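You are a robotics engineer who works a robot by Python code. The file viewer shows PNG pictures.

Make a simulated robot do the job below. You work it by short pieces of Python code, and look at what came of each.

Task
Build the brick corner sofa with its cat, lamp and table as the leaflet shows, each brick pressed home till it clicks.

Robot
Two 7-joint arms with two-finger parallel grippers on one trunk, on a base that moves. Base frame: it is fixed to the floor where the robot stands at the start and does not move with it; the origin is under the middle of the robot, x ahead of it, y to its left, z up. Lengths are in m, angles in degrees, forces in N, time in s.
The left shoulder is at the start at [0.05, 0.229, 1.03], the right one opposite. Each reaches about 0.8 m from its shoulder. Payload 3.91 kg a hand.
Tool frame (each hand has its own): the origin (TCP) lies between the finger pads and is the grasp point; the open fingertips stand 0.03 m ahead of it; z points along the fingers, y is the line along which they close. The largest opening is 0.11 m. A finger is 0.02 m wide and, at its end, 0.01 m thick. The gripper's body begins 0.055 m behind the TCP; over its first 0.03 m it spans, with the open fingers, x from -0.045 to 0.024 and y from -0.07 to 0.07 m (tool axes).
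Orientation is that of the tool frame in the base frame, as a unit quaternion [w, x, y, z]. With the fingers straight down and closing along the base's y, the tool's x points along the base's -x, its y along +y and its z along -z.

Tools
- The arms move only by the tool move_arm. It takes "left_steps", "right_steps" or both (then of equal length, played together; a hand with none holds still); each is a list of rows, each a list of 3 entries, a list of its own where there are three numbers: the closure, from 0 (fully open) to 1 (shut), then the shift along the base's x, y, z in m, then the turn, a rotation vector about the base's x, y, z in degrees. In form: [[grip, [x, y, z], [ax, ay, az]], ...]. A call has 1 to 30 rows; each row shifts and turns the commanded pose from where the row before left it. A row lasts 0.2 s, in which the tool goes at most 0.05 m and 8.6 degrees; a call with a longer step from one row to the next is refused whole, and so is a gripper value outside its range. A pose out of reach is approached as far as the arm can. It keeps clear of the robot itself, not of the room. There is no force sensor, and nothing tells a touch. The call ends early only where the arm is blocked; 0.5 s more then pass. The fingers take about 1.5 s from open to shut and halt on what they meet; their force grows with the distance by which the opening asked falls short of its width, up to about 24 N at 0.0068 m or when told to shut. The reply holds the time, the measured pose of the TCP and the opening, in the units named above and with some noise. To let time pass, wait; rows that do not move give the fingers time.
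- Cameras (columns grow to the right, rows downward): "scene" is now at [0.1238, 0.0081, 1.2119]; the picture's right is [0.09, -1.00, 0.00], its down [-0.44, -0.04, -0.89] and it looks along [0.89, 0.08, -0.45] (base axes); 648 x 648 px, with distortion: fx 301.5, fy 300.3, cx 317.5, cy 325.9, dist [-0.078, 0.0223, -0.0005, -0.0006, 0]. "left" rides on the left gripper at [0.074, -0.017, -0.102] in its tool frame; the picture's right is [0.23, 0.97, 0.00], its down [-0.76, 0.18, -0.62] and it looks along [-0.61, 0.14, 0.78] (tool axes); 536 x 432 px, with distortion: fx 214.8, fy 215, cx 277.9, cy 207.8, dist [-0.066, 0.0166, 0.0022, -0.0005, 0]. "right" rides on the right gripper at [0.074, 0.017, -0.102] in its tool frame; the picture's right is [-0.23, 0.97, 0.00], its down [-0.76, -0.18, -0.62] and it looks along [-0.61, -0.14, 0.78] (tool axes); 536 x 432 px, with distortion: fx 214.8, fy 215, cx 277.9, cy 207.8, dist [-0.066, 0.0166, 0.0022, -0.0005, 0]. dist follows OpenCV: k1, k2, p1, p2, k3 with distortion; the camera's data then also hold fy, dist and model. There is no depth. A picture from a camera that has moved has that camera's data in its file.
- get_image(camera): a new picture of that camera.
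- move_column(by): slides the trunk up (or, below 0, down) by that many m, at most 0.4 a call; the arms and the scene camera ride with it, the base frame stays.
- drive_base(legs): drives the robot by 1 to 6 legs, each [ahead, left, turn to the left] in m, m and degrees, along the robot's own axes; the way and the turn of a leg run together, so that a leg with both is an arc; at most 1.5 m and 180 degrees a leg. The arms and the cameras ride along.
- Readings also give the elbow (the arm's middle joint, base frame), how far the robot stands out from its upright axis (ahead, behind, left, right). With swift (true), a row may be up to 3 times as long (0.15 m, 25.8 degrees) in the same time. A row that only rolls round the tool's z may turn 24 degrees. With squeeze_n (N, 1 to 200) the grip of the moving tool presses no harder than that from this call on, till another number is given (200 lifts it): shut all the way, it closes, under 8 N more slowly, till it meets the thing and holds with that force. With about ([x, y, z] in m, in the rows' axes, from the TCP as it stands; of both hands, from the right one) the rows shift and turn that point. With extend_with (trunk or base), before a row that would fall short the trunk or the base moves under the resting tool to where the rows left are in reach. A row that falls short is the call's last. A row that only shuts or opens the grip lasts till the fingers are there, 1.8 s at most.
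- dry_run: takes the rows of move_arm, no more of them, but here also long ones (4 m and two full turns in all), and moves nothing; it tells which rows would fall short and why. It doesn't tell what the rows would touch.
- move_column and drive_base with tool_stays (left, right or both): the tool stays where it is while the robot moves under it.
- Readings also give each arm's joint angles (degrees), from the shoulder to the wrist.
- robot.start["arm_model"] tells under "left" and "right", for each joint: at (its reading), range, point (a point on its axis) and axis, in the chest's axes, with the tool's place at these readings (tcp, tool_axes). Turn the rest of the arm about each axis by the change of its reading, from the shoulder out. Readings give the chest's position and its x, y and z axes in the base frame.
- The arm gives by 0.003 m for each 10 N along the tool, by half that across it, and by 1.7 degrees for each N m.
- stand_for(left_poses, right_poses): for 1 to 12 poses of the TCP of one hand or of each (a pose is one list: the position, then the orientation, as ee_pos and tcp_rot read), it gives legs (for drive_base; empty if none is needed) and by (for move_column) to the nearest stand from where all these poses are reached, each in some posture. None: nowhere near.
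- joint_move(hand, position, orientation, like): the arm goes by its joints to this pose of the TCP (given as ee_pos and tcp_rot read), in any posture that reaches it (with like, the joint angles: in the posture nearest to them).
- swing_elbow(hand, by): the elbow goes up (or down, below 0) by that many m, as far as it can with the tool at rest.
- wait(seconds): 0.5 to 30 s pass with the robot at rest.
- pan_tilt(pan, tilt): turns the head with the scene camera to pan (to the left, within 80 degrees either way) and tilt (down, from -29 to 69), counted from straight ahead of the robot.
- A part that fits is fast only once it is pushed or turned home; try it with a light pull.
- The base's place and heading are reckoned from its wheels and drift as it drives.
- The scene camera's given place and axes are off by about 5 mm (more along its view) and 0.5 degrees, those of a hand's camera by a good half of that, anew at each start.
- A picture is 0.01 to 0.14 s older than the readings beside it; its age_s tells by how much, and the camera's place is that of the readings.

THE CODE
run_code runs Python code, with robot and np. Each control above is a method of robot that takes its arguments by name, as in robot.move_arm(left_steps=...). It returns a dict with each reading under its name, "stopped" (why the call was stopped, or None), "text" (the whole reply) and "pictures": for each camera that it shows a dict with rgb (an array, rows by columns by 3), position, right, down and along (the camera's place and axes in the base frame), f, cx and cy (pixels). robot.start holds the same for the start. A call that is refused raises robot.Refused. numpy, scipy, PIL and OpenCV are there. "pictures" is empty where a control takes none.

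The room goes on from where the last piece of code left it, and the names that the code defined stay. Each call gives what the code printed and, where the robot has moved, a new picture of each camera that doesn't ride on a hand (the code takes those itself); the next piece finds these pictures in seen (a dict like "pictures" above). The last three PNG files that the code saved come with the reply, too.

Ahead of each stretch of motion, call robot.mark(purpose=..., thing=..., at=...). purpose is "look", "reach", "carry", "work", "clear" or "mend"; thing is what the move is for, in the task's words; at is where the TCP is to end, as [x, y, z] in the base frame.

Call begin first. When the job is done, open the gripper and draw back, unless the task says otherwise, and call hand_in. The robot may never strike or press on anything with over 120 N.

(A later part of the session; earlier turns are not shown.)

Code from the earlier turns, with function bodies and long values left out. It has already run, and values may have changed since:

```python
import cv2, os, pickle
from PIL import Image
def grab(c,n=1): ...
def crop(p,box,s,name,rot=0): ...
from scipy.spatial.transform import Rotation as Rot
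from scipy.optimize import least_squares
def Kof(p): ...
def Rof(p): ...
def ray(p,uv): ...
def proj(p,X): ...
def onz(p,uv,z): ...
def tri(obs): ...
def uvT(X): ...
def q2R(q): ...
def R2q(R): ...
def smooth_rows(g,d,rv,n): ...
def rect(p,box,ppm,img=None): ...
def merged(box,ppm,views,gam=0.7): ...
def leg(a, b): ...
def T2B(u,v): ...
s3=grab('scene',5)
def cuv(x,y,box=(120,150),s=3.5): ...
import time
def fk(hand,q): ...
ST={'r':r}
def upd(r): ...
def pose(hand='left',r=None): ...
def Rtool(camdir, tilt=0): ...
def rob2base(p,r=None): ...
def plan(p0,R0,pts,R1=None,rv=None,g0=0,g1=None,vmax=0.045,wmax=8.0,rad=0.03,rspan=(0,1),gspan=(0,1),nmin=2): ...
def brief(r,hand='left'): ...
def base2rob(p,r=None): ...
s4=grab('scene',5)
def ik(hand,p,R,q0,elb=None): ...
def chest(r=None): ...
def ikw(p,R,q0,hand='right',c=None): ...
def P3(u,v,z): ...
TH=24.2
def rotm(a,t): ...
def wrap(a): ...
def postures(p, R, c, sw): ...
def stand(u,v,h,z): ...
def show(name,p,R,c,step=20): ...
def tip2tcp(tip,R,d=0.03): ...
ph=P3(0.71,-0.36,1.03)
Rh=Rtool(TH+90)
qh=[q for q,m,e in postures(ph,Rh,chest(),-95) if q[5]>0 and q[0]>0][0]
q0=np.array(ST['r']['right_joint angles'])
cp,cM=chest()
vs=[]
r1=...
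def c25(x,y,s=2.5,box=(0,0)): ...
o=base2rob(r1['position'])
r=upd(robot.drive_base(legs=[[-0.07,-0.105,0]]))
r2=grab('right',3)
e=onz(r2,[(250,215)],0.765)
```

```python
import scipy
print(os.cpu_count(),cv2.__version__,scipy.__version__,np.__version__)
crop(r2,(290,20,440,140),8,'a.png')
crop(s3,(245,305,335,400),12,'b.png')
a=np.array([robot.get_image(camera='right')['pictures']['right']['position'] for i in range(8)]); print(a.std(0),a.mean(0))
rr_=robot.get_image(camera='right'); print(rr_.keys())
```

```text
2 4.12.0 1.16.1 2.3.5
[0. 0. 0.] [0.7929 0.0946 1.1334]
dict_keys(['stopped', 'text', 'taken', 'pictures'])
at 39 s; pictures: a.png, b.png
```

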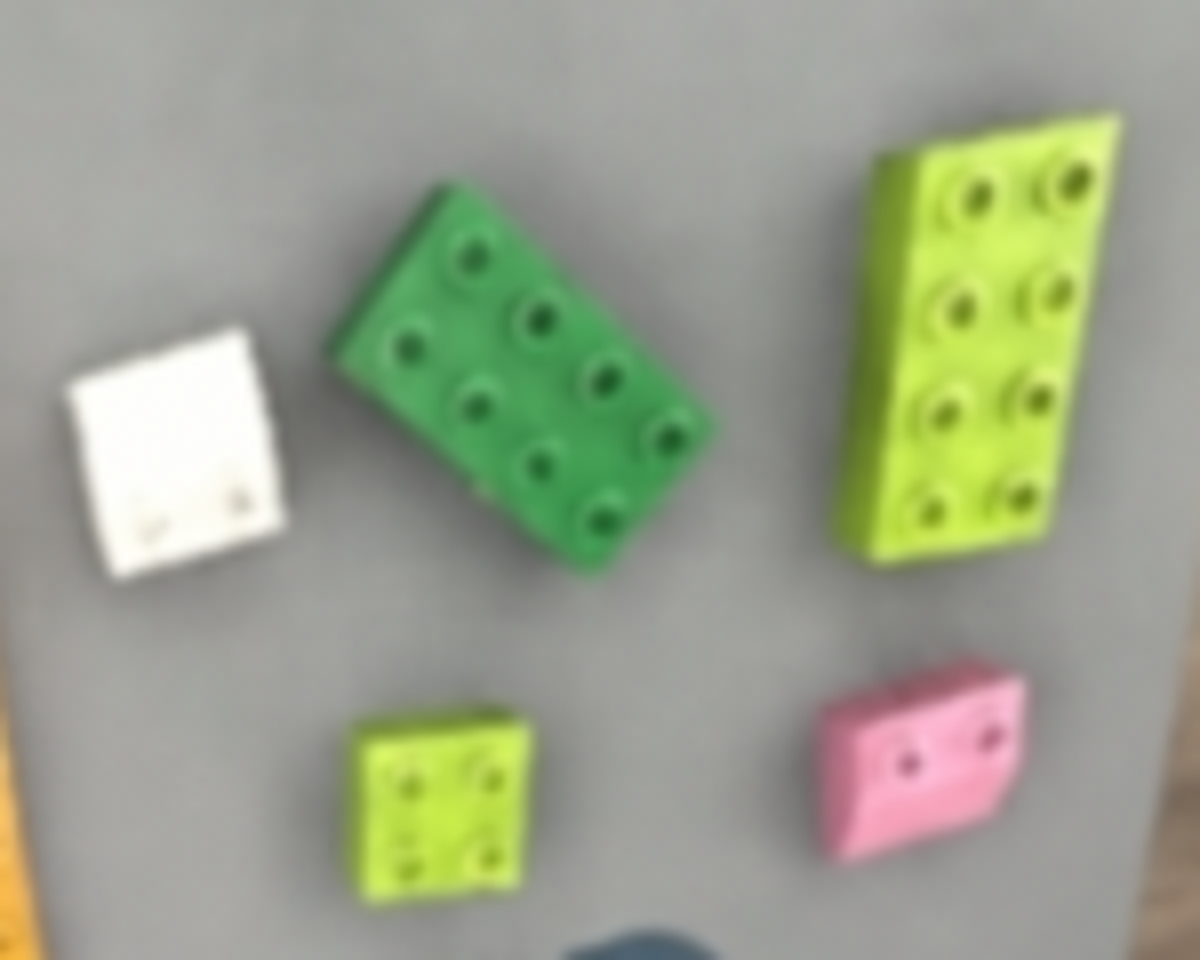

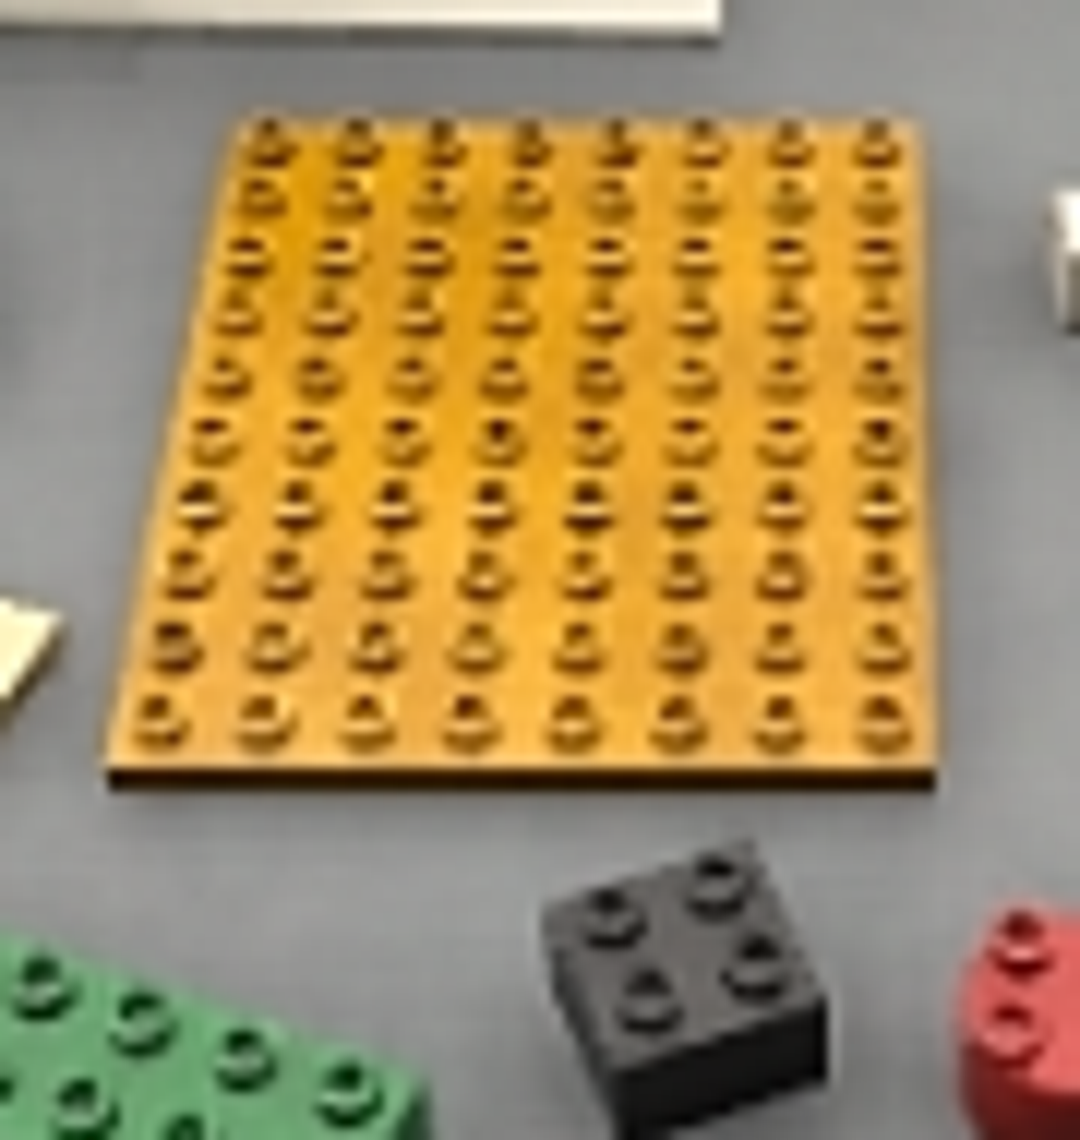

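```python
open('vis.py','w').write(r'''
import numpy as np, cv2
from scipy.spatial.transform import Rotation as Rot
G=dict(pitch=0.016,gap=0.0002,H=0.0192,sr=0.0047,sh=0.0045,hr=0.0028,lip=0.003,sig=1.15,gam=1.0)
def boxprim(lo,hi,extra=None,l0=0):
    N=[[0,0,1],[1,0,0],[-1,0,0],[0,1,0],[0,-1,0],[0,0,-1]]; d=[hi[2],hi[0],-lo[0],hi[1],-lo[1],-lo[2]]
    if extra is not None: N.append(extra[0]); d.append(extra[1])
    return ('poly',np.array(N,float),np.array(d,float),np.array(lo,float),np.array(hi,float),l0)
def prims(sp):
    k=sp['kind']
    if k=='prims': return sp['prims']
    p=G['pitch']; nx,ny=sp['n']; h=sp.get('h',G['H']); a=(nx*p-G['gap'])/2; b=(ny*p-G['gap'])/2; out=[]
    st=[((i+.5-nx/2)*p,(j+.5-ny/2)*p) for i in range(nx) for j in range(ny)]
    if k=='round': out.append(('cyl',(0,0),a,0,h,0,0))
    elif k=='slope':   # studs at +y, slopes down toward -y
        n=np.array([0,-(h-G['lip']),b]); n/=np.linalg.norm(n)
        out.append(boxprim([-a,-b,0],[a,b,h],(n,n[2]*h))); st=[s for s in st if s[1]>0]
    else: out.append(boxprim([-a,-b,0],[a,b,h]))
    if k!='tile':
        for s in st: out.append(('cyl',s,G['sr'],h,h+G['sh'],G['hr'],12))
    return out
NL=24
def cam(p,cal=None):
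    M=np.array([p['right'],p['down'],p['along']],float); u,s,vt=np.linalg.svd(M); M=u@vt; o=np.array(p['position'],float)
    if cal is not None: o=o+M.T@cal[:3]; M=Rot.from_rotvec(cal[3:6]).as_matrix().T@M
    return o,M
def projc(p,Xc):
    z=np.maximum(Xc[...,2],0.01); x=Xc[...,0]/z; y=Xc[...,1]/z
    k1,k2,p1,p2,k3=p['dist']; r2=np.minimum(x*x+y*y,4); rad=1+k1*r2+k2*r2*r2
    return np.stack([p['f']*(x*rad+2*p1*x*y+p2*(r2+2*x*x))+p['cx'],p['fy']*(y*rad+p1*(r2+2*y*y)+2*p2*x*y)+p['cy']],-1)
def corners(lo,hi): return np.array([[x,y,z] for x in (lo[0],hi[0]) for y in (lo[1],hi[1]) for z in (lo[2],hi[2])])
def pbox(pr):
    if pr[0]=='poly': return pr[3],pr[4]
    _,c,r,z0,z1,_,_=pr; return (c[0]-r,c[1]-r,z0),(c[0]+r,c[1]+r,z1)
_RC={}
def rays(p,roi,ss):
    key=(p['f'],ss)
    if key not in _RC:
        H,W=p['rgb'].shape[:2]; u,v=np.meshgrid((np.arange(W*ss)+.5)/ss-.5,(np.arange(H*ss)+.5)/ss-.5)
        xd=((u-p['cx'])/p['f']).astype(np.float32); yd=((v-p['cy'])/p['fy']).astype(np.float32); x=xd.copy(); y=yd.copy(); k1,k2,p1,p2,k3=[float(t) for t in p['dist']]
        for i in range(12):
            r2=x*x+y*y; rad=1+k1*r2+k2*r2*r2
            x,y=(xd-2*p1*x*y-p2*(r2+2*x*x))/rad,(yd-p1*(r2+2*y*y)-2*p2*x*y)/rad
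        _RC[key]=np.stack([x,y,np.ones_like(x)],-1).astype(np.float32)
    return _RC[key][roi[1]*ss:roi[3]*ss,roi[0]*ss:roi[2]*ss]
def render(p,objs,roi,ss):
    # objs: list of (spec,Rc,tc), object->camera
    D=rays(p,roi,ss); Hh,Ww=D.shape[:2]; Z=np.full((Hh,Ww),9.,np.float32); L=np.zeros((Hh,Ww),np.int32)
    for oi,(sp,R,t) in enumerate(objs):
        o=(-R.T@t).astype(np.float32); R32=R.astype(np.float32); PR=prims(sp)
        UV=projc(p,np.array([corners(*pbox(pr)) for pr in PR])@R.T+t)
        for pr,uv in zip(PR,UV):
            m=4 if pr[0]=='poly' else 1
            x0,y0=np.maximum(((uv.min(0)-m-roi[:2])*ss).astype(int),0); x1,y1=np.minimum(((uv.max(0)+m+1-roi[:2])*ss).astype(int),[Ww,Hh])
            if x1<=x0 or y1<=y0: continue
            d=D[y0:y1,x0:x1]@R32
            if pr[0]=='poly':
                N=pr[1].astype(np.float32); num=(pr[2]-N@o).astype(np.float32)
                tin=np.full(d.shape[:2],-9.,np.float32); tout=np.full(d.shape[:2],9.,np.float32); lab=np.zeros(d.shape[:2],np.int32)
                for k in range(len(N)):
                    den=d@N[k]; den[den==0]=1e-9; tt=num[k]/den; e=(den<0)&(tt>tin)
                    tin[e]=tt[e]; lab[e]=k+pr[5]; np.minimum(tout,np.where(den>0,tt,9),out=tout)
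                hit=(tin<tout)&(tin>0)
            else:
                _,c,r,z0,z1,hr,l0=pr; ox=o[0]-np.float32(c[0]); oy=o[1]-np.float32(c[1]); dx,dy,dz=d[...,0],d[...,1],d[...,2]
                tt=(z1-o[2])/dz; rr=(ox+tt*dx)**2+(oy+tt*dy)**2; top=rr<r*r
                A=dx*dx+dy*dy+1e-12; B=ox*dx+oy*dy; disc=r*r*A-(ox*dy-oy*dx)**2; ts=(-B-np.sqrt(np.maximum(disc,0)))/A; zs=o[2]+ts*dz
                side=(disc>0)&(zs>=z0)&(zs<=z1)&~top
                ang=np.arctan2(oy+ts*dy,ox+ts*dx); tin=np.where(top,tt,ts); hit=(top|side)&(tin>0)
                lab=np.where(top,l0+(rr<hr*hr),l0+2+((ang+np.pi)/(2*np.pi)*8).astype(int)%8)
            z=Z[y0:y1,x0:x1]; hit&=tin<z; z[hit]=tin[hit]; L[y0:y1,x0:x1][hit]=(lab+1+oi*NL)[hit]
    return L,Z,D
def blur(a,s): return cv2.GaussianBlur(a,(0,0),s,borderType=cv2.BORDER_REPLICATE)
def roi_of(p,sp,R,t,m=9):
    uv=projc(p,np.concatenate([corners(*pbox(pr)) for pr in prims(sp)])@R.T+t); H,W=p['rgb'].shape[:2]
    a=np.maximum(np.floor(uv.min(0)-m),0).astype(int); b=np.minimum(np.ceil(uv.max(0)+m),[W,H]).astype(int); return np.r_[a,b]
def linearise(p,objs,ks,roi,ss=3,mask=None,band=5,extra=0,dbg=False):
    # returns normal equations (H,g) for a twist [dt,dw] (camera axes, about the origin of objs[ks[0]]) of the objects ks
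    L,Z,D=render(p,objs,roi,ss); h,w=roi[3]-roi[1],roi[2]-roi[0]; sig=np.hypot(G['sig'],extra)
    I=np.asarray(p.get('f32',p['rgb']),np.float32)[roi[1]:roi[3],roi[0]:roi[2]]
    I=255*(I/255)**G['gam']
    if extra: I=blur(I,extra)
    cnt=np.bincount(L.ravel()); labs=np.nonzero(cnt)[0]; lut=np.zeros(len(cnt),int); lut[labs]=np.arange(len(labs)); Li=lut[L]; n=len(labs)
    pix=(np.arange(h*ss)//ss)[:,None]*w+(np.arange(w*ss)//ss)[None,:]
    cov=np.bincount((pix*n+Li).ravel(),minlength=h*w*n).reshape(h,w,n).astype(np.float32)/ss/ss
    oid=(labs-1)//NL; mine=np.isin(oid,ks); sil=cov[...,mine].sum(-1)
    use=cv2.dilate((sil>0).astype(np.uint8),cv2.getStructuringElement(cv2.MORPH_ELLIPSE,(2*band+1,2*band+1)))>0
    if mask is not None: use&=mask[roi[1]:roi[3],roi[0]:roi[2]]
    use[:2]=0;use[-2:]=0;use[:,:2]=0;use[:,-2:]=0
    if (use&(sil>0)).sum()<20: return None
    cb=np.concatenate([blur(cov[...,i:i+128].copy(),sig).reshape(h,w,-1) for i in range(0,n,128)],-1)
    yy,xx=np.mgrid[:h,:w].astype(np.float32); xx=(xx-w/2)/w; yy=(yy-h/2)/h
    A=cb[use]; area=A.sum(0); ex=[]; exl=[]
    for i in range(n):
        if area[i]>150:
            cx=(A[:,i]*xx[use]).sum()/area[i]; cy=(A[:,i]*yy[use]).sum()/area[i]; a=(xx-cx)[use]; b=(yy-cy)[use]
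            ex+=[A[:,i]*a,A[:,i]*b]
            if area[i]>500: ex+=[A[:,i]*a*a,A[:,i]*b*b,A[:,i]*a*b]
    bg=1-cb[...,mine].sum(-1); sc=0.006*p['f']/objs[ks[0]][2][2]; S=blur(sil,max(sc,3)); gy,gx=np.gradient(S)
    ex+=[(bg*S)[use],(bg*gx)[use]*5,(bg*gy)[use]*5]
    A=np.c_[A,np.array(ex).T].astype(np.float64); Y=I[use].astype(np.float64); W=np.ones(len(Y))
    pri=np.zeros((A.shape[1],3))
    for o_ in np.unique(oid):
        m=oid==o_; ww=A[:,:n][:,m].sum(1); pri[:n][m]=(ww[:,None]*Y).sum(0)/max(ww.sum(),1e-6)
    reg=np.r_[np.full(n,0.25),np.full(A.shape[1]-n,0.02)]
    for it in range(3):
        AW=A*W[:,None]; Ni=np.linalg.inv(AW.T@A+np.diag(reg)); C=Ni@(AW.T@Y+reg[:,None]*pri); res=Y-A@C
        e=np.linalg.norm(res,axis=1); s=max(np.median(e)*3,12); Wn=1/(1+(e/s)**2)
        if it<2: W=Wn
    col=C[:n]; J=np.zeros((h*w,6,3)); t0=objs[ks[0]][2]
    for ax in (0,1):
        if ax==0: i,j=np.nonzero(Li[:,1:]!=Li[:,:-1]); i2,j2=i,j+1
        else: i,j=np.nonzero(Li[1:]!=Li[:-1]); i2,j2=i+1,j
        m1=mine[Li[i,j]]; m2=mine[Li[i2,j2]]; z1=Z[i,j]; z2=Z[i2,j2]
        own=(m1&m2)|(m1&(z1<z2+0.0007))|(m2&(z2<z1+0.0007))
        i,j,i2,j2=i[own],j[own],i2[own],j2[own]; X=D[i,j].astype(float)*np.minimum(z1,z2)[own][:,None]
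        dC=col[Li[i2,j2]]-col[Li[i,j]]; u0=projc(p,X)[:,ax]
        for k in range(6):
            ek=np.eye(3)[k%3]; dX=ek if k<3 else np.cross(ek,X-t0)
            du=(projc(p,X+1e-5*dX)[:,ax]-u0)/1e-5
            for c in range(3):
                v=-0.5*dC[:,c]*du/ss
                J[:,k,c]+=np.bincount(pix[i,j],v,h*w)+np.bincount(pix[i2,j2],v,h*w)
    J=blur(J.reshape(h,w,18).astype(np.float32),sig)[use].astype(np.float64)
    J=(J-A@(Ni@(AW.T@J))).reshape(-1,6,3)
    Hm=np.einsum('n,nkc,nlc->kl',W,J,J); g=np.einsum('n,nkc,nc->k',W,J,res); rms=np.sqrt((W*e*e).sum()/W.sum()/3)
    out=dict(H=Hm/(rms**2*12),g=g/(rms**2*12),rms=rms,n=len(Y))
    if dbg:
        M=I.copy(); M[use]=A@C; E=np.full_like(I,128); E[use]=128+res*3; out['img']=np.clip(np.hstack([I,M,E]),0,255).astype(np.uint8)
    return out
''')
import vis, importlib; importlib.reload(vis)
SP={}
for n in('l24a','l24b','g24a','g24b','o24'): SP[n]=dict(kind='box',n=(4,2))
for n in('k1','k2','k3','k4','l22','o22'): SP[n]=dict(kind='box',n=(2,2))
for n in('pink','ws','gs'): SP[n]=dict(kind='slope',n=(2,2))
for n in('wr','rr','kr'): SP[n]=dict(kind='round',n=(2,2))
SP['g26']=dict(kind='box',n=(6,2)); SP['gp']=dict(kind='box',n=(4,2),h=0.0064); SP['tile']=dict(kind='tile',n=(2,2),h=0.0064)
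SP['o11']=dict(kind='round',n=(1,1)); SP['plate']=dict(kind='box',n=(10,8),h=0.005)
def Rz(d): return Rot.from_euler('z',d,degrees=True)
def tocam(p,pos,R,cal):
    o,M=vis.cam(p,cal); return M@R.as_matrix(),M@(np.array(pos)-o)
def fitobj(p,sp,pos,R,cal=None,others=(),dof='xyw',mask=None,sched=(3,2,1,0,0,0),dbg=False,ss=3):
    o,M=vis.cam(p,cal); pos=np.array(pos,float)
    B=np.array([{'x':np.r_[M[:,0],0,0,0],'y':np.r_[M[:,1],0,0,0],'z':np.r_[M[:,2],0,0,0],'a':np.r_[0,0,0,M[:,0]],'b':np.r_[0,0,0,M[:,1]],'w':np.r_[0,0,0,M[:,2]]}[c] for c in dof]).T
    oth=[(s,*tocam(p,a,b,cal)) for s,a,b in others]
    lam=np.diag([1/0.01**2 if c in 'xyz' else 1/0.3**2 for c in dof])
    for it,e in enumerate(sched):
        Rc,tc=tocam(p,pos,R,cal); roi=vis.roi_of(p,sp,Rc,tc,9+2*e)
        if roi[2]-roi[0]<8 or roi[3]-roi[1]<8: return None
        L=vis.linearise(p,[(sp,Rc,tc)]+oth,[0],roi,ss=ss,mask=mask,band=4+2*e,extra=e,dbg=dbg and it==len(sched)-1)
        if L is None: return None
        Hh=B.T@L['H']@B+lam; d=B@np.linalg.solve(Hh,B.T@L['g'])
        pos=pos+M.T@d[:3]; R=Rot.from_rotvec(M.T@d[3:])*R
    L.update(pos=pos,R=R,Rc=Rc,tc=tc,sd=np.sqrt(np.diag(np.linalg.inv(Hh))),step=d); return L
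def yaw(R): M=R.as_matrix(); return np.degrees(np.arctan2(M[1,0],M[0,0]))
def sheet(ims,name,s=4,W=1500):
    rows=[];cur=[];x=0
    for im in ims:
        im=cv2.resize(im,None,fx=s,fy=s,interpolation=cv2.INTER_CUBIC)[:,:W]
        if x+im.shape[1]>W: rows.append(cur);cur=[];x=0
        cur.append(im);x+=im.shape[1]+6
    rows.append(cur); Ht=sum(max(i.shape[0] for i in r_)+6 for r_ in rows); out=np.zeros((Ht,W,3),np.uint8);y=0
    for r_ in rows:
        x=0
        for i in r_: out[y:y+i.shape[0],x:x+i.shape[1]]=i;x+=i.shape[1]+6
        y+=max(i.shape[0] for i in r_)+6
    Image.fromarray(out).save(name)
ZT=0.762
t0=time.time(); ims=[]
init=dict(l24a=((1032,155),92),g24b=((888,168),-38),l22=((862,303),0),pink=((1013,288),10),g24a=((412,288),-50),g26=((612,492),-15),k1=((707,455),25),rr=((779,452),0),ws=((780,190),180),tile=((529,405),-20))
OB={}
for n,(uv,a) in init.items():
    X=onz(r2,c25(*uv),ZT+SP[n].get('h',0.0192)*0.7); X[2]=ZT
    L=fitobj(r2,SP[n],X,Rz(22+a),dbg=True,sched=(3,3,2,2,1,0,0,0)); OB[n]=(L['pos'],L['R']); ims.append(L['img'])
    print(n,uvT(L['pos']),round(yaw(L['R'])-22,2),round(L['rms'],2),L['sd']*[1000,1000,57],L['step'][:3]*1000)
print(time.time()-t0); sheet(ims,'a.png',3)
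```

```text
l24a [ 0.9533 -0.2648] 89.63 5.73 [0.0607 0.0491 0.1239] [-0.0003 -0.0017 -0.0013]
g24b [ 0.8735 -0.2581] -43.94 4.68 [0.0806 0.0654 0.1581] [ 0.0128 -0.0005 -0.0005]
l22 [ 0.8566 -0.3307] -3.24 6.94 [0.1882 0.1537 0.5807] [ 0.0203 -0.0044 -0.0036]
pink [ 0.9561 -0.3406] 9.99 6.03 [0.139  0.1151 0.5471] [-0.0346 -0.0215 -0.017 ]
g24a [ 0.5721 -0.2678] -53.18 5.45 [0.117  0.1121 0.1518] [-0.0228 -0.0057 -0.0044]
g26 [ 0.6529 -0.4506] -20.77 4.92 [0.2056 0.2551 0.1992] [-0.0801 -0.0157 -0.0123]
k1 [ 0.737  -0.4302] 25.24 8.23 [0.2464 0.3051 0.811 ] [0.029  0.0212 0.0169]
rr [ 0.7922 -0.4376] -8.26 7.7 [0.2579 0.2945 2.6628] [-0.0051  0.0378  0.0302]
ws [ 0.8113 -0.2583] -174.77 5.97 [0.1158 0.106  0.3086] [-0.0002  0.0011  0.0009]
tile [ 0.611  -0.3658] -17.49 5.33 [0.2624 0.3257 0.7801] [-0.0098 -0.0148 -0.0118]
2.5140883922576904
at 39 s; pictures: a.png
```

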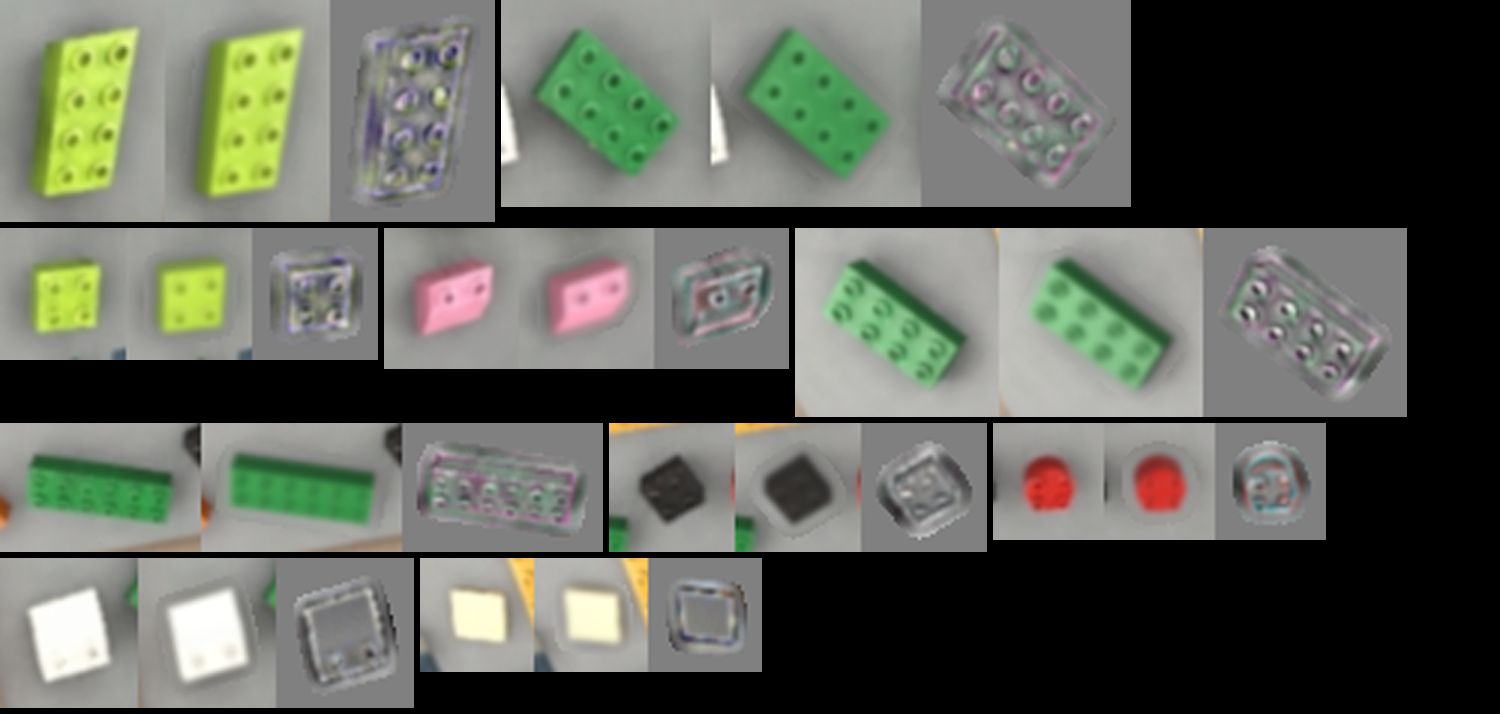

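```python
def score(items):
    return np.mean([fitobj(p,SP[n],*o,sched=(0,0,0),**kw)['rms'] for p,n,o,kw in items])
items=[(r2,n,OB[n],{}) for n in('l24a','g24b','g24a','k1')]
for k,vals in (('sig',(0.7,0.8,0.9,1.0,1.1)),('hr',(0.002,0.0024,0.0028,0.0032)),('sr',(0.0042,0.0047,0.0052)),('sh',(0.003,0.0038,0.0045,0.0052))):
    s=[]
    for v in vals: vis.G[k]=v; s.append(score(items))
    vis.G[k]=vals[int(np.argmin(s))]; print(k,np.round(s,2))
c=stand(*uvT(np.array(ST['r']['chest position'])),182.0,1.062)
Rk=Rtool(TH+90,-35)
pre=tip2tcp(P3(0.80,0.055,0.85),Rk)
show('pre',pre,Rk,c,30); show('k4',tip2tcp(P3(0.772,0.123,0.773),Rk),Rk,c,30)
for n,(a,b) in dict(k3=((326,280.5),(325,324.5)),gs=((325,258.5),(323.5,301)),).items():
    X,e=tri([(s3,a),(s4,b)]); print(n,uvT(X),X[2],e)
print(uvT(onz(r2,[c25(620,86)],0.765)),uvT(onz(r2,[c25(312,165)],0.765)))
```

```text
sig [6.27 6.09 5.96 5.91 5.96]
hr [5.9  5.88 5.91 5.96]
sr [6.01 5.88 5.87]
sh [6.05 5.94 5.87 5.82]
pre
   -180 [ -3. 125. -87.  78.  -5.  11.   6.] m 22 elb [ 0.82 -0.3 ] 1.22
   -150 [ 30. 124. -90.  78. -75.  25.  55.] m 23 elb [ 0.91 -0.3 ] 1.2
   -120 [ 63. 125. -94.  78. -99.  44.  56.] m 22 elb [ 0.97 -0.3 ] 1.13
   -90 [  95.  127.  -96.   78. -118.   62.   49.] m 20 elb [ 1.  -0.3] 1.05
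   -60 [ -55.   51.   83.   78. -137.   77.   36.] m 11 elb [ 0.98 -0.31] 0.96
   -60 [ 125.  129.  -97.   78. -137.   77.   36.] m 18 elb [ 0.98 -0.31] 0.96
   -30 [ -26.   49.   85.   78. -158.   88.   20.] m 6 elb [ 0.91 -0.32] 0.89
   -30 [ 154.  131.  -95.   78. -158.   88.   20.] m 6 elb [ 0.91 -0.32] 0.89
   30 [ 30.  47.  90.  78. 156.  87. -17.] m 8 elb [ 0.73 -0.33] 0.89
   60 [ 57.  48.  93.  78. 135.  76. -33.] m 29 elb [ 0.67 -0.33] 0.96
   90 [ 86.  49.  96.  78. 116.  61. -45.] m 48 elb [ 0.64 -0.33] 1.05
   120 [115.  51.  97.  78.  98.  42. -52.] m 50 elb [ 0.67 -0.32] 1.13
   120 [-65. 129. -83.  78.  98.  42. -52.] m 1 elb [ 0.67 -0.32] 1.13
   150 [145.  54.  96.  78.  72.  23. -49.] m 25 elb [ 0.73 -0.31] 1.2
   150 [-35. 126. -84.  78.  72.  23. -49.] m 21 elb [ 0.73 -0.31] 1.2
k4
   -180 [160.  78. 111.  46.  -7.  21.   9.] m 10 elb [ 0.81 -0.26] 1.1
   -180 [-20. 102. -69.  46.  -7.  21.   9.] m 44 elb [ 0.81 -0.26] 1.1
   -150 [ 38. 101. -99.  46. -57.  27.  34.] m 44 elb [ 0.86 -0.26] 1.09
   -120 [  87.  105. -119.   46.  -90.   39.   40.] m 28 elb [ 0.89 -0.26] 1.06
   -90 [ -61.   69.   58.   46. -115.   50.   37.] m 5 elb [ 0.91 -0.27] 1.01
   -90 [ 119.  111. -122.   46. -115.   50.   37.] m 25 elb [ 0.91 -0.27] 1.01
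   -60 [ -36.   63.   63.   46. -137.   60.   28.] m 27 elb [ 0.89 -0.28] 0.96
   -60 [ 144.  117. -117.   46. -137.   60.   28.] m 26 elb [ 0.89 -0.28] 0.96
   -30 [ -14.   59.   72.   46. -160.   66.   17.] m 4 elb [ 0.86 -0.29] 0.92
   -30 [ 166.  121. -108.   46. -160.   66.   17.] m 4 elb [ 0.86 -0.29] 0.92
   30 [ 27.  56.  93.  46. 155.  65.  -8.] m 9 elb [ 0.76 -0.3 ] 0.92
   60 [ 48.  58. 103.  46. 132.  58. -19.] m 32 elb [ 0.72 -0.3 ] 0.96
   90 [ 69.  61. 113.  46. 109.  48. -26.] m 34 elb [ 0.71 -0.29] 1.01
   120 [ 92.  66. 120.  46.  83.  36. -28.] m 27 elb [ 0.72 -0.28] 1.06
   150 [120.  72. 122.  46.  47.  25. -19.] m 25 elb [ 0.76 -0.27] 1.09
   150 [-60. 108. -58.  46.  47.  25. -19.] m 6 elb [ 0.76 -0.27] 1.09
k3 [ 0.7742 -0.0876] 0.7806606220777739 [array([-0., -0.]), array([0., 0.])]
gs [0.7708 0.0195] 0.7888006167421682 [array([-0.4, -0. ]), array([0.4, 0. ])]
[ 0.7311 -0.191 ] [ 0.5411 -0.189 ]
at 39 s; pictures: none, as the robot has not moved
```

```python
robot.mark(purpose='reach',thing='far black brick',at=list(tip2tcp(P3(0.774,0.13,0.773),Rk)))
r=upd(robot.move_column(by=-0.12)); brief(r,'right'); print(r['chest position'],r['stands out'])
r3=grab('right',2)
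p,R=pose('right')
rows=plan(p,R,[P3(0.815,-0.20,0.905),pre],Rk,g0=0,g1=0.5,rad=0.08,gspan=(0,0.7))
d=robot.dry_run(right_steps=rows); print(len(rows),d['text'])
if 'every row' in d['text'] and not r['stopped']:
    r=upd(robot.move_arm(right_steps=rows)); brief(r,'right'); print(pose('right')[0]-pre)
    r4=grab('right',3); crop(r4,(0,0,536,300),2.5,'b.png')
crop(r3,(0,0,536,300),2.5,'a.png')
```

```text
t 41.6 uv [ 0.7554 -0.2835] z 0.9103 camdir 114.24 zax [-0.0017  0.0011 -1.    ] open 0.1101 q [83.4, 139.7, -80.4, 129.3, -82.8, 90.8, 80.1] elb [ 1.0521 -0.342 ] 1.0936
[1.1293, -0.4011, 1.063] [0.295, 0.295, 0.581, 0.616]
10 every row is in reach
t 43.9 uv [0.8035 0.0378] z 0.8745 camdir 114.28 zax [-0.2322  0.5229 -0.8202] open 0.0551 q [88.9, 126.8, -95.9, 78.3, -114.4, 58.8, 50.1] elb [ 0.9969 -0.2995] 1.0647
[ 0.0026  0.001  -0.0001]
at 44 s; pictures: scene, b.png, a.png
```

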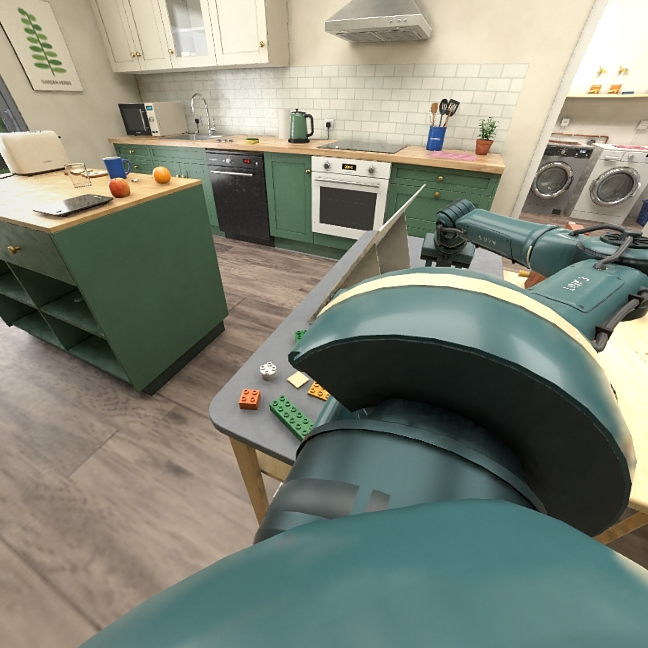

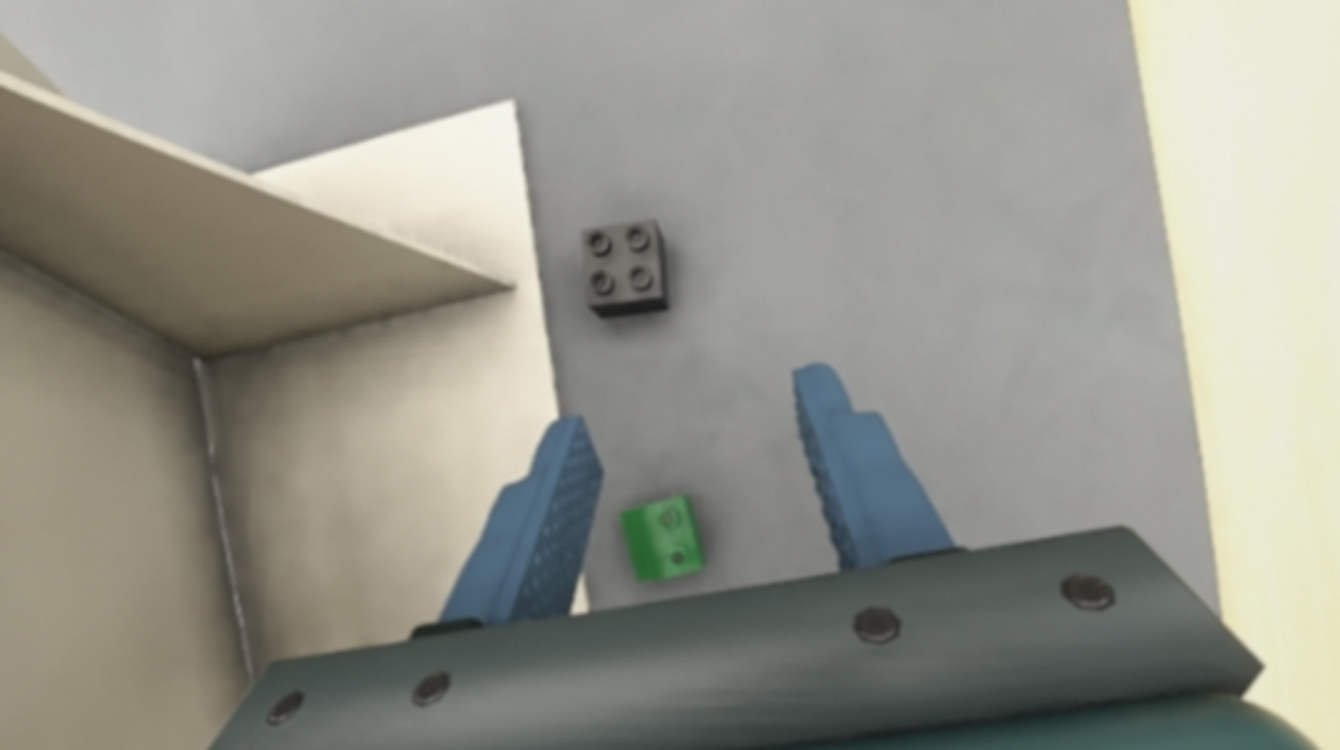

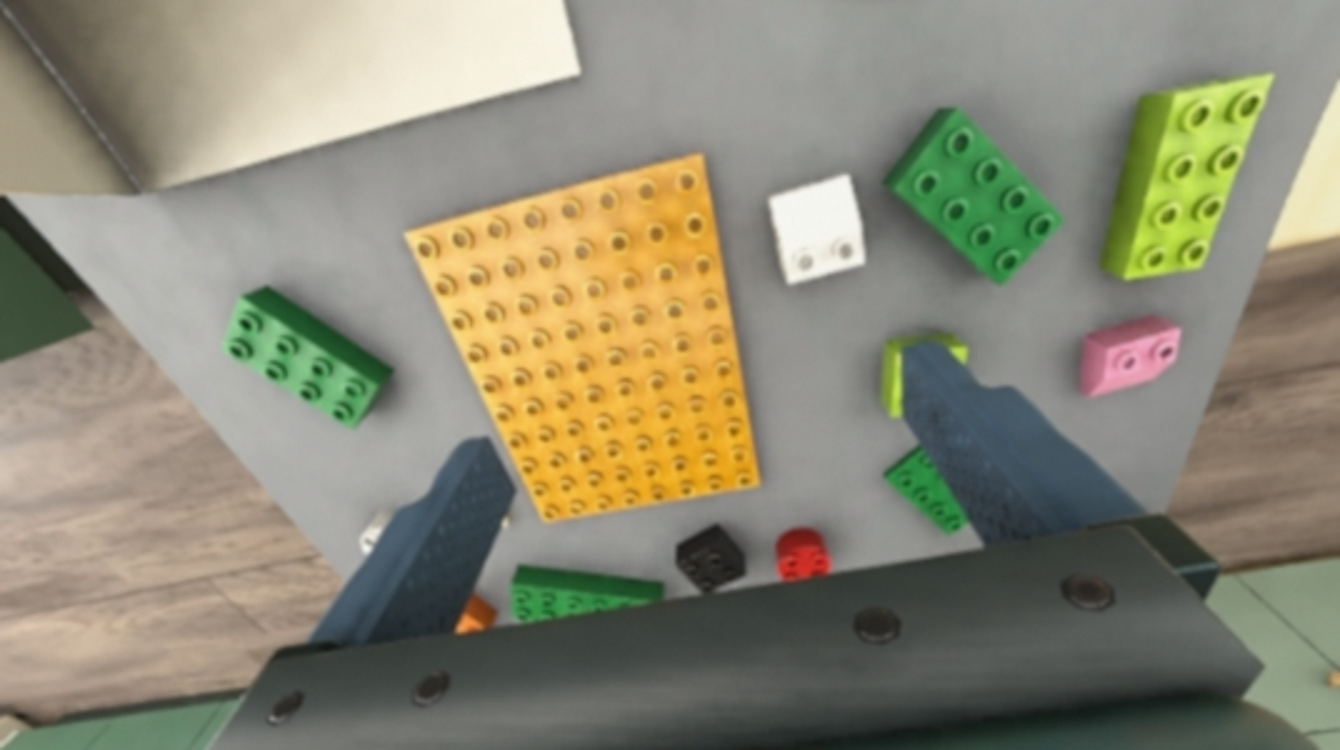

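```python
vis.G.update(sig=1.0,hr=0.0028,sr=0.0047,sh=0.0045)
CAL=np.zeros(6)
# mask of the hand's own body (fixed in the picture) and fingers
def handmask(p,opening=None,fingers=True):
    H,W=p['rgb'].shape[:2]; m=np.ones((H,W),np.uint8)
    cv2.fillPoly(m,[np.array([(78,300),(105,259),(452,205),(510,262),(536,270),(536,432),(0,432),(0,320)],np.int32)],0)
    if fingers:
        t,R=p['tcp']; o,M=vis.cam(p,CAL); w=p['opening']/2
        for s in(-1,1):
            for lo,hi in(([-.0115,w-.0015,0.0],[.0115,w+.0115,.0315]),([-.012,w-.0015,-.06],[.012,w+.019,.012]),([-.015,w-.002,-.07],[.015,w+.022,-.04])):
                X=vis.corners(lo,hi)*[1,s,1]; uv=vis.projc(p,(R.apply(X)+t-o)@M.T)
                cv2.fillConvexPoly(m,cv2.convexHull(np.round(uv).astype(np.int32)),0)
    return cv2.erode(m,np.ones((3,3),np.uint8))>0
Mnom=None
def tagview(p,opening,stand_):
    o,M=vis.cam(p); Rt=Rot.from_matrix(M.T@Mnom); p['tcp']=(o-Rt.apply(onom),Rt); p['opening']=opening; p['stand']=stand_; return p
o,M=vis.cam(r4); t,R=pose('right'); print(R.inv().apply(o-t)); print(M@R.as_matrix())
Mnom=M@R.as_matrix(); onom=R.inv().apply(o-t)
tagview(r1,0.11,0);tagview(r2,0.11,1);tagview(r3,0.11,1);tagview(r4,0.055,1)
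OB['plate']=(P3(0.708,-0.305,ZT),Rz(22+91))
for n,uv,a in(('k4',(620,262),0),('gs',(665,535),-80)):
    X=onz(r4,c25(*uv),ZT+0.016); X[2]=ZT; OB[n]=(X,Rz(22+a))
ims=[]
for p,names in((r2,['plate']),(r3,['plate','l24a','g24b','g24a','ws','pink']),(r4,['k4','gs'])):
    for n in names:
        L=fitobj(p,SP[n],*OB[n],mask=handmask(p),dbg=True,sched=(3,2,2,1,1,0,0,0)); ims.append(L['img'])
        L2=fitobj(p,SP[n],L['pos'],L['R'],mask=handmask(p),dof='xyzw',sched=(0,)*5)
        print(n,uvT(L['pos']),round(yaw(L['R'])-22,2),round(L['rms'],2),'free z',L2['pos'][2].round(4),round(L2['rms'],2))
        if n in('k4','gs','plate'): OB[n]=(L['pos'],L['R'])
sheet(ims,'a.png',2.5)
im=r4['rgb'].copy(); im[~handmask(r4)]//=2; crop(im,(120,100,420,280),4,'b.png')
```

```text
[ 0.0737  0.0168 -0.103 ]
[[-0.2253  0.9743  0.0019]
 [-0.7622 -0.1751 -0.6233]
 [-0.6069 -0.1419  0.782 ]]
plate [ 0.7072 -0.3054] 91.1 5.85 free z 0.7637 5.76
plate [ 0.7076 -0.3052] 91.16 7.54 free z 0.7627 7.45
l24a [ 0.9526 -0.2647] 89.74 6.44 free z 0.7603 6.3
g24b [ 0.873  -0.2579] -44.25 5.01 free z 0.7605 4.91
g24a [ 0.5728 -0.2675] -53.28 6.41 free z 0.76 6.01
ws [ 0.811  -0.2581] -174.85 3.03 free z 0.7619 3.04
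pink [ 0.9556 -0.3403] 9.82 5.45 free z 0.7585 5.26
k4 [0.7744 0.1374] -4.53 4.42 free z 0.7596 4.54
gs [0.7714 0.0209] -83.51 3.86 free z 0.7566 3.99
at 44 s; pictures: a.png, b.png
```

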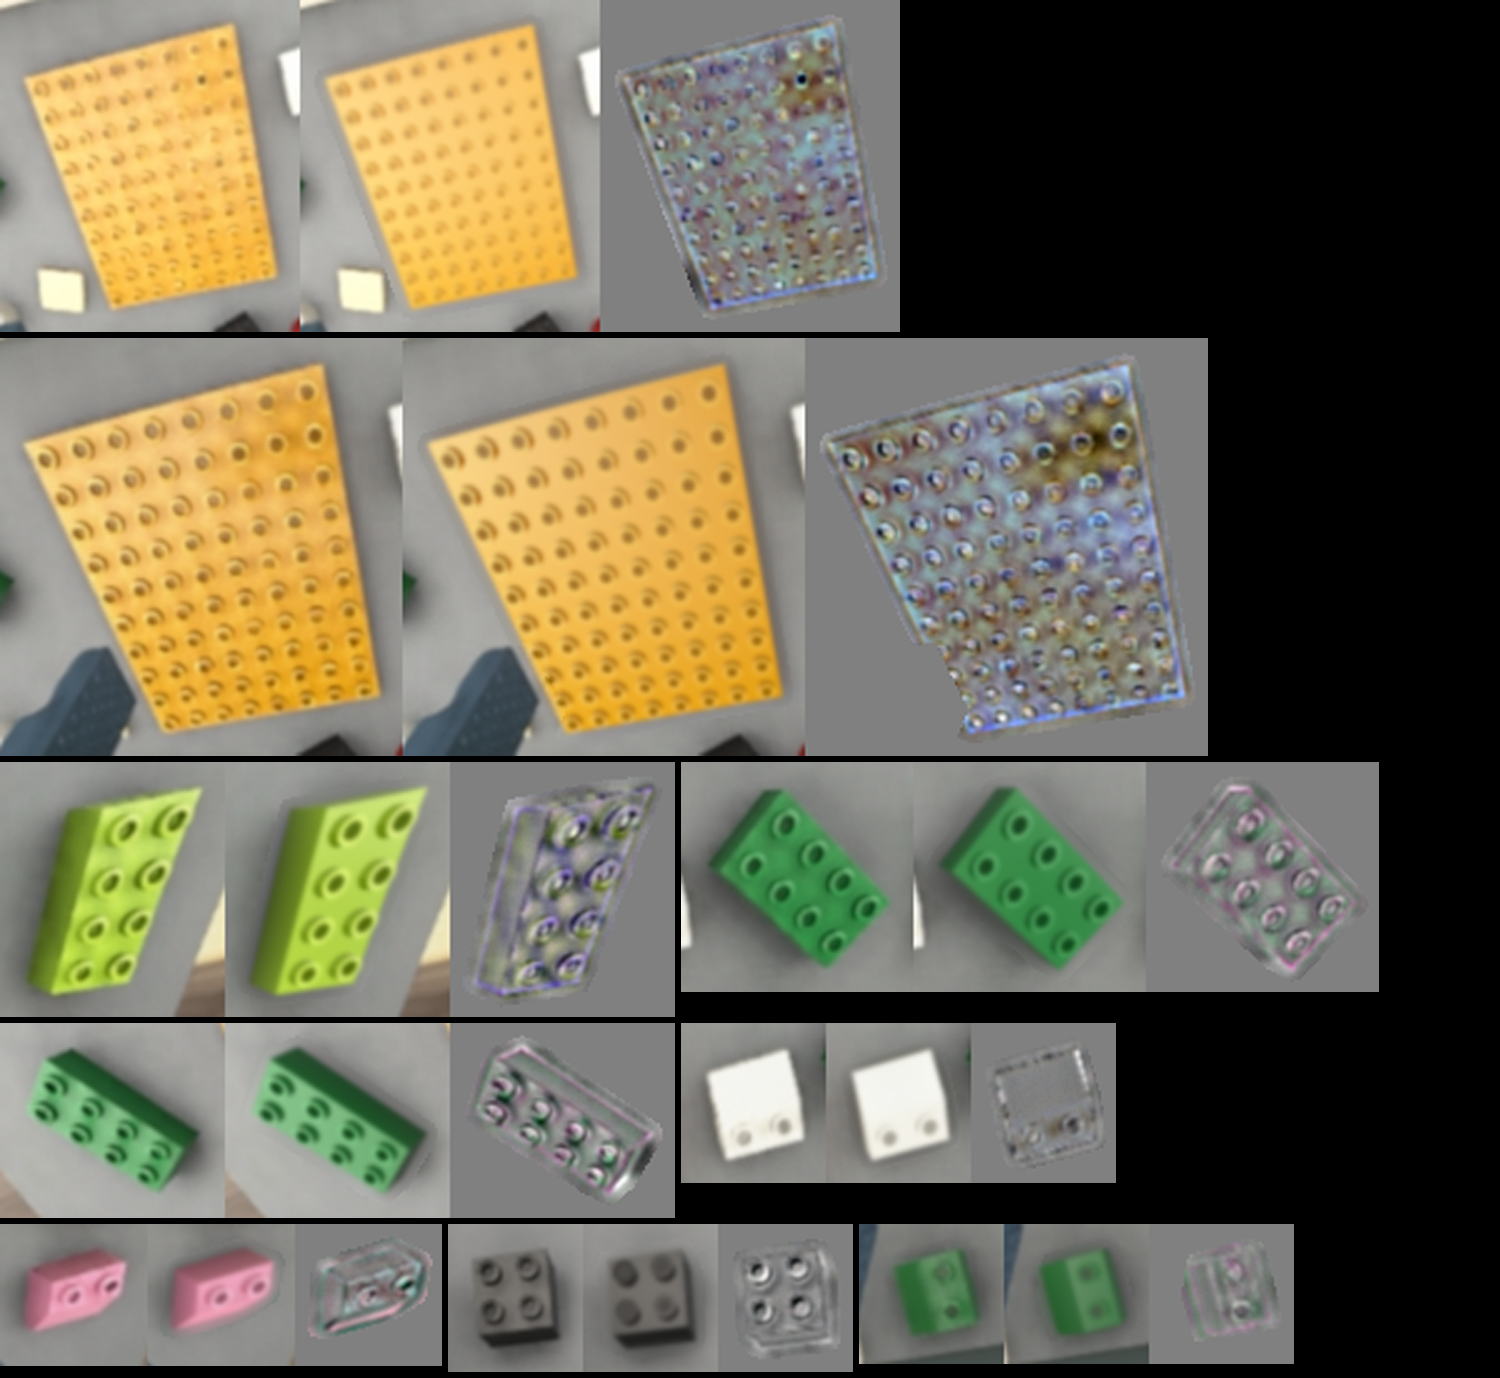

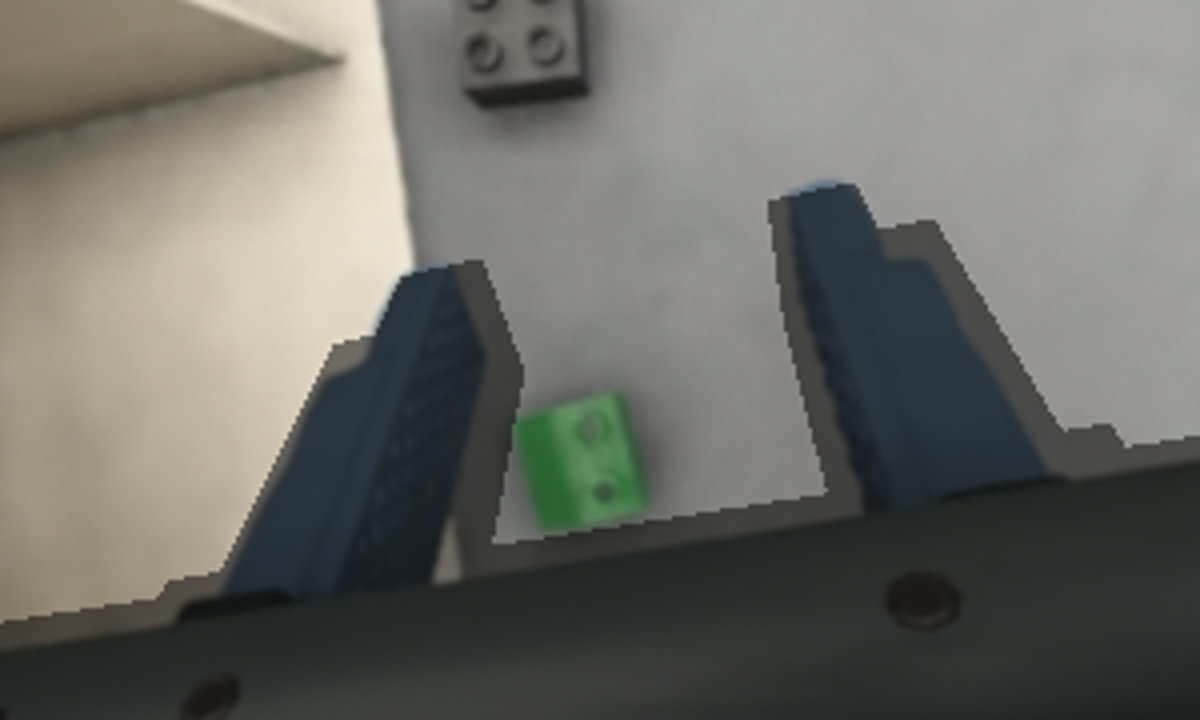

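```python
def overlay(p,segs,box,s,cal=None):
    im=cv2.resize(p['rgb'][box[1]:box[3],box[0]:box[2]],None,fx=s,fy=s,interpolation=cv2.INTER_CUBIC); o,M=vis.cam(p,cal)
    for a,b in segs:
        X=np.linspace(a,b,8); uv=(vis.projc(p,(X-o)@M.T)-box[:2]+.5)*s-.5
        cv2.polylines(im,[np.round(uv*16).astype(np.int32)],False,(255,0,0),1,cv2.LINE_AA,4)
    return im
def boxsegs(lo,hi,t,R):
    C=R.apply(vis.corners(lo,hi))+t; return [(C[i],C[j]) for i in range(8) for j in range(i) if bin(i^j).count('1')==1]
def fingerspec(w,zlo=-0.03):
    return dict(kind='prims',prims=[vis.boxprim([-.01,w,zlo],[.01,w+.01,.03]),vis.boxprim([-.01,-w-.01,zlo],[.01,-w,.03],l0=8)])
def fingersegs(p):
    t,R=p['tcp']; w=p['opening']/2
    return boxsegs([-.01,w,-.03],[.01,w+.01,.03],t,R)+boxsegs([-.01,-w-.01,-.03],[.01,-w,.03],t,R)
ims=[overlay(r4,fingersegs(r4),(180,150,260,240),8),overlay(r4,fingersegs(r4),(305,135,385,225),8),overlay(r2,fingersegs(r2),(140,165,220,245),8),overlay(r2,fingersegs(r2),(350,125,430,205),8)]
sheet(ims,'a.png',1,1320)
```

```text
at 44 s; pictures: a.png
```

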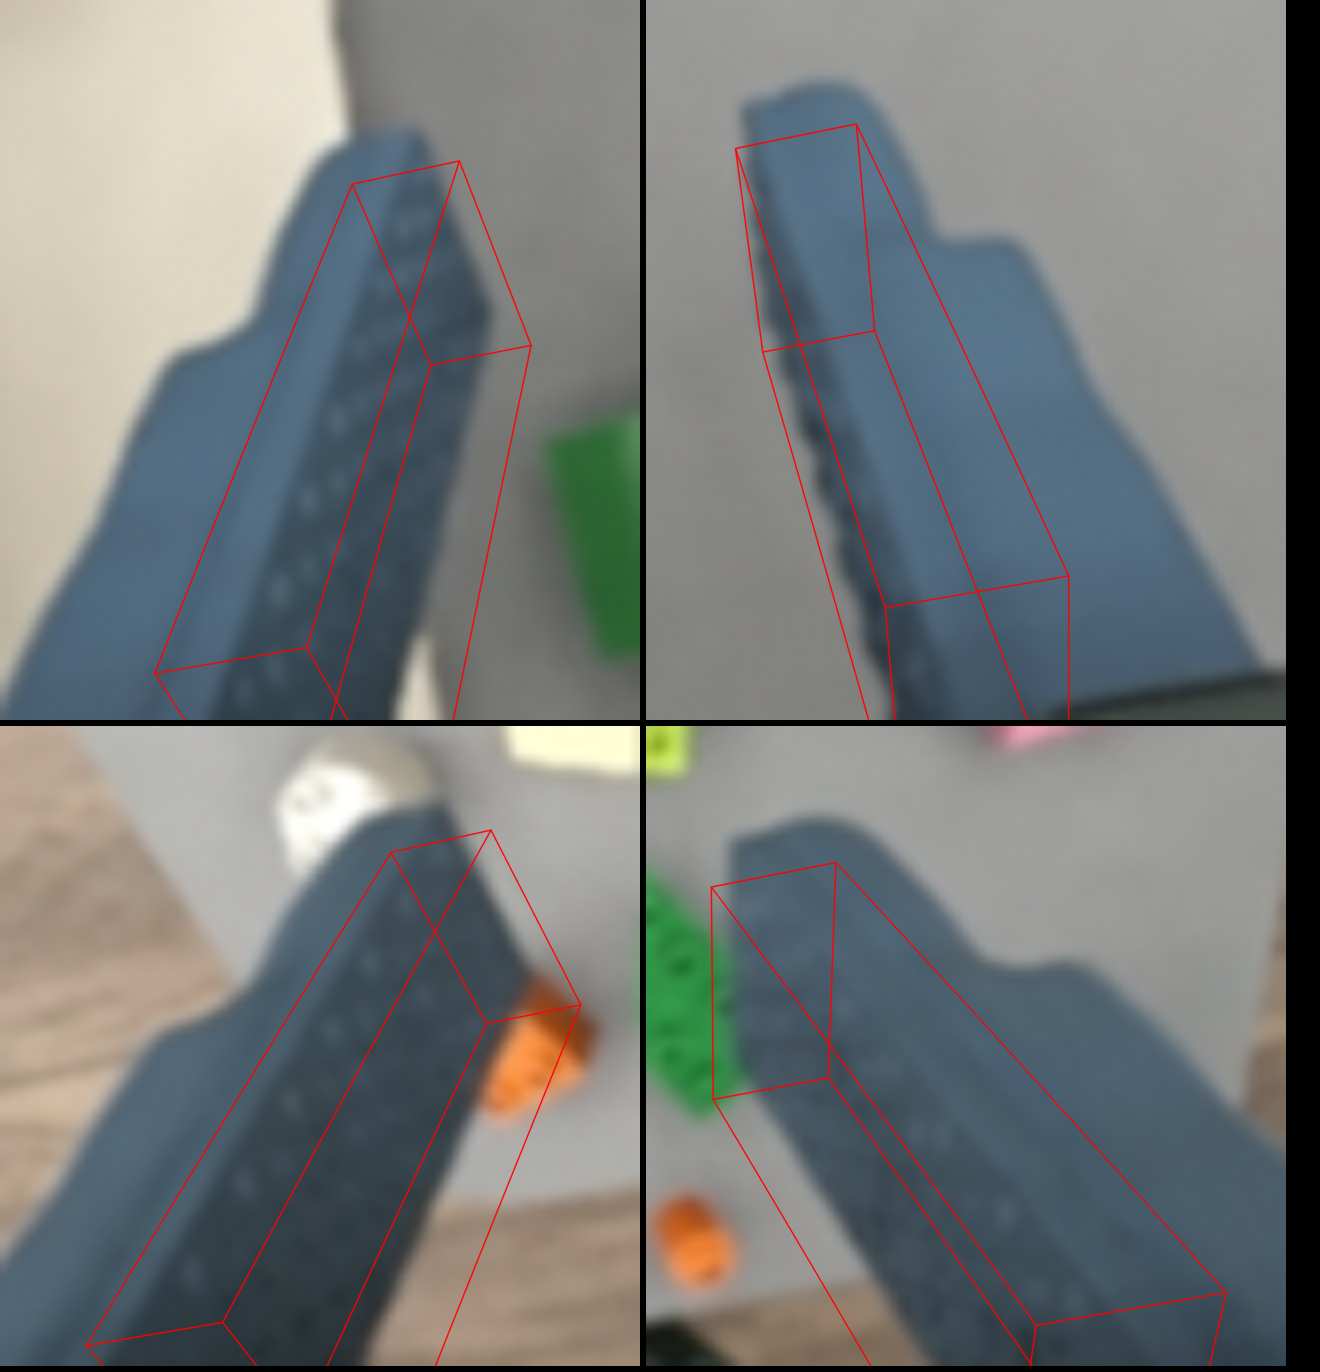

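```python
def c8(x,y,b): return np.array(c25(x,y,8,b))
FO=[(r4,(.01,-1),c8(416,127,(180,150))),(r4,(-.01,-1),c8(491,312,(180,150))),(r4,(.01,1),c8(95,100,(305,135))),
    (r2,(.01,-1),c8(444,74,(140,165))),(r2,(-.01,-1),c8(534,249,(140,165))),(r2,(.01,1),c8(82,113,(350,125))),(r2,(-.01,1),c8(88,334,(350,125)))]
def fres(cal,ins):
    out=[]
    for p,(x,s),uv in FO:
        t,R=p['tcp']; o,M=vis.cam(p,cal); out+=list(vis.projc(p,M@(t+R.apply([x,s*(p['opening']/2+ins),0.03])-o))-uv)
    return np.array(out)
s=least_squares(lambda x:np.r_[fres(np.r_[x[:3],0,0,0],x[3])],np.zeros(4),x_scale=1e-3); print(s.x*1000,s.fun.round(1),'tool',Mnom.T@s.x[:3]*1000)
CAL=np.r_[s.x[:3],0,0,0]
for p,names in((r2,['plate']),(r3,['plate','l24a','g24b']),(r4,['k4','gs'])):
    for n in names:
        L2=fitobj(p,SP[n],*OB[n],cal=CAL,mask=handmask(p),dof='xyzw',sched=(2,2,1,1,0,0,0))
        print(n,uvT(L2['pos']),round(yaw(L2['R'])-22,2),L2['pos'][2].round(4),round(L2['rms'],2))
```

```text
[1.525  2.6317 3.572  1.634 ] [-0.1 -0.1  0.1  0.6  0.3  0.  -0.2 -0.2  0.4  0.4  0.1 -0.3 -0.6 -0.3] tool [-4.5173  0.5183  1.1559]
plate [ 0.7082 -0.3096] 91.1 0.7625 5.76
plate [ 0.7085 -0.3095] 91.16 0.7615 7.47
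l24a [ 0.9544 -0.2695] 89.7 0.7594 6.34
g24b [ 0.8744 -0.2626] -44.26 0.7592 4.9
k4 [0.7769 0.1303] -4.67 0.7698 5.84
gs [0.771  0.0175] -83.66 0.7529 4.05
at 44 s; pictures: none, as the robot has not moved
```

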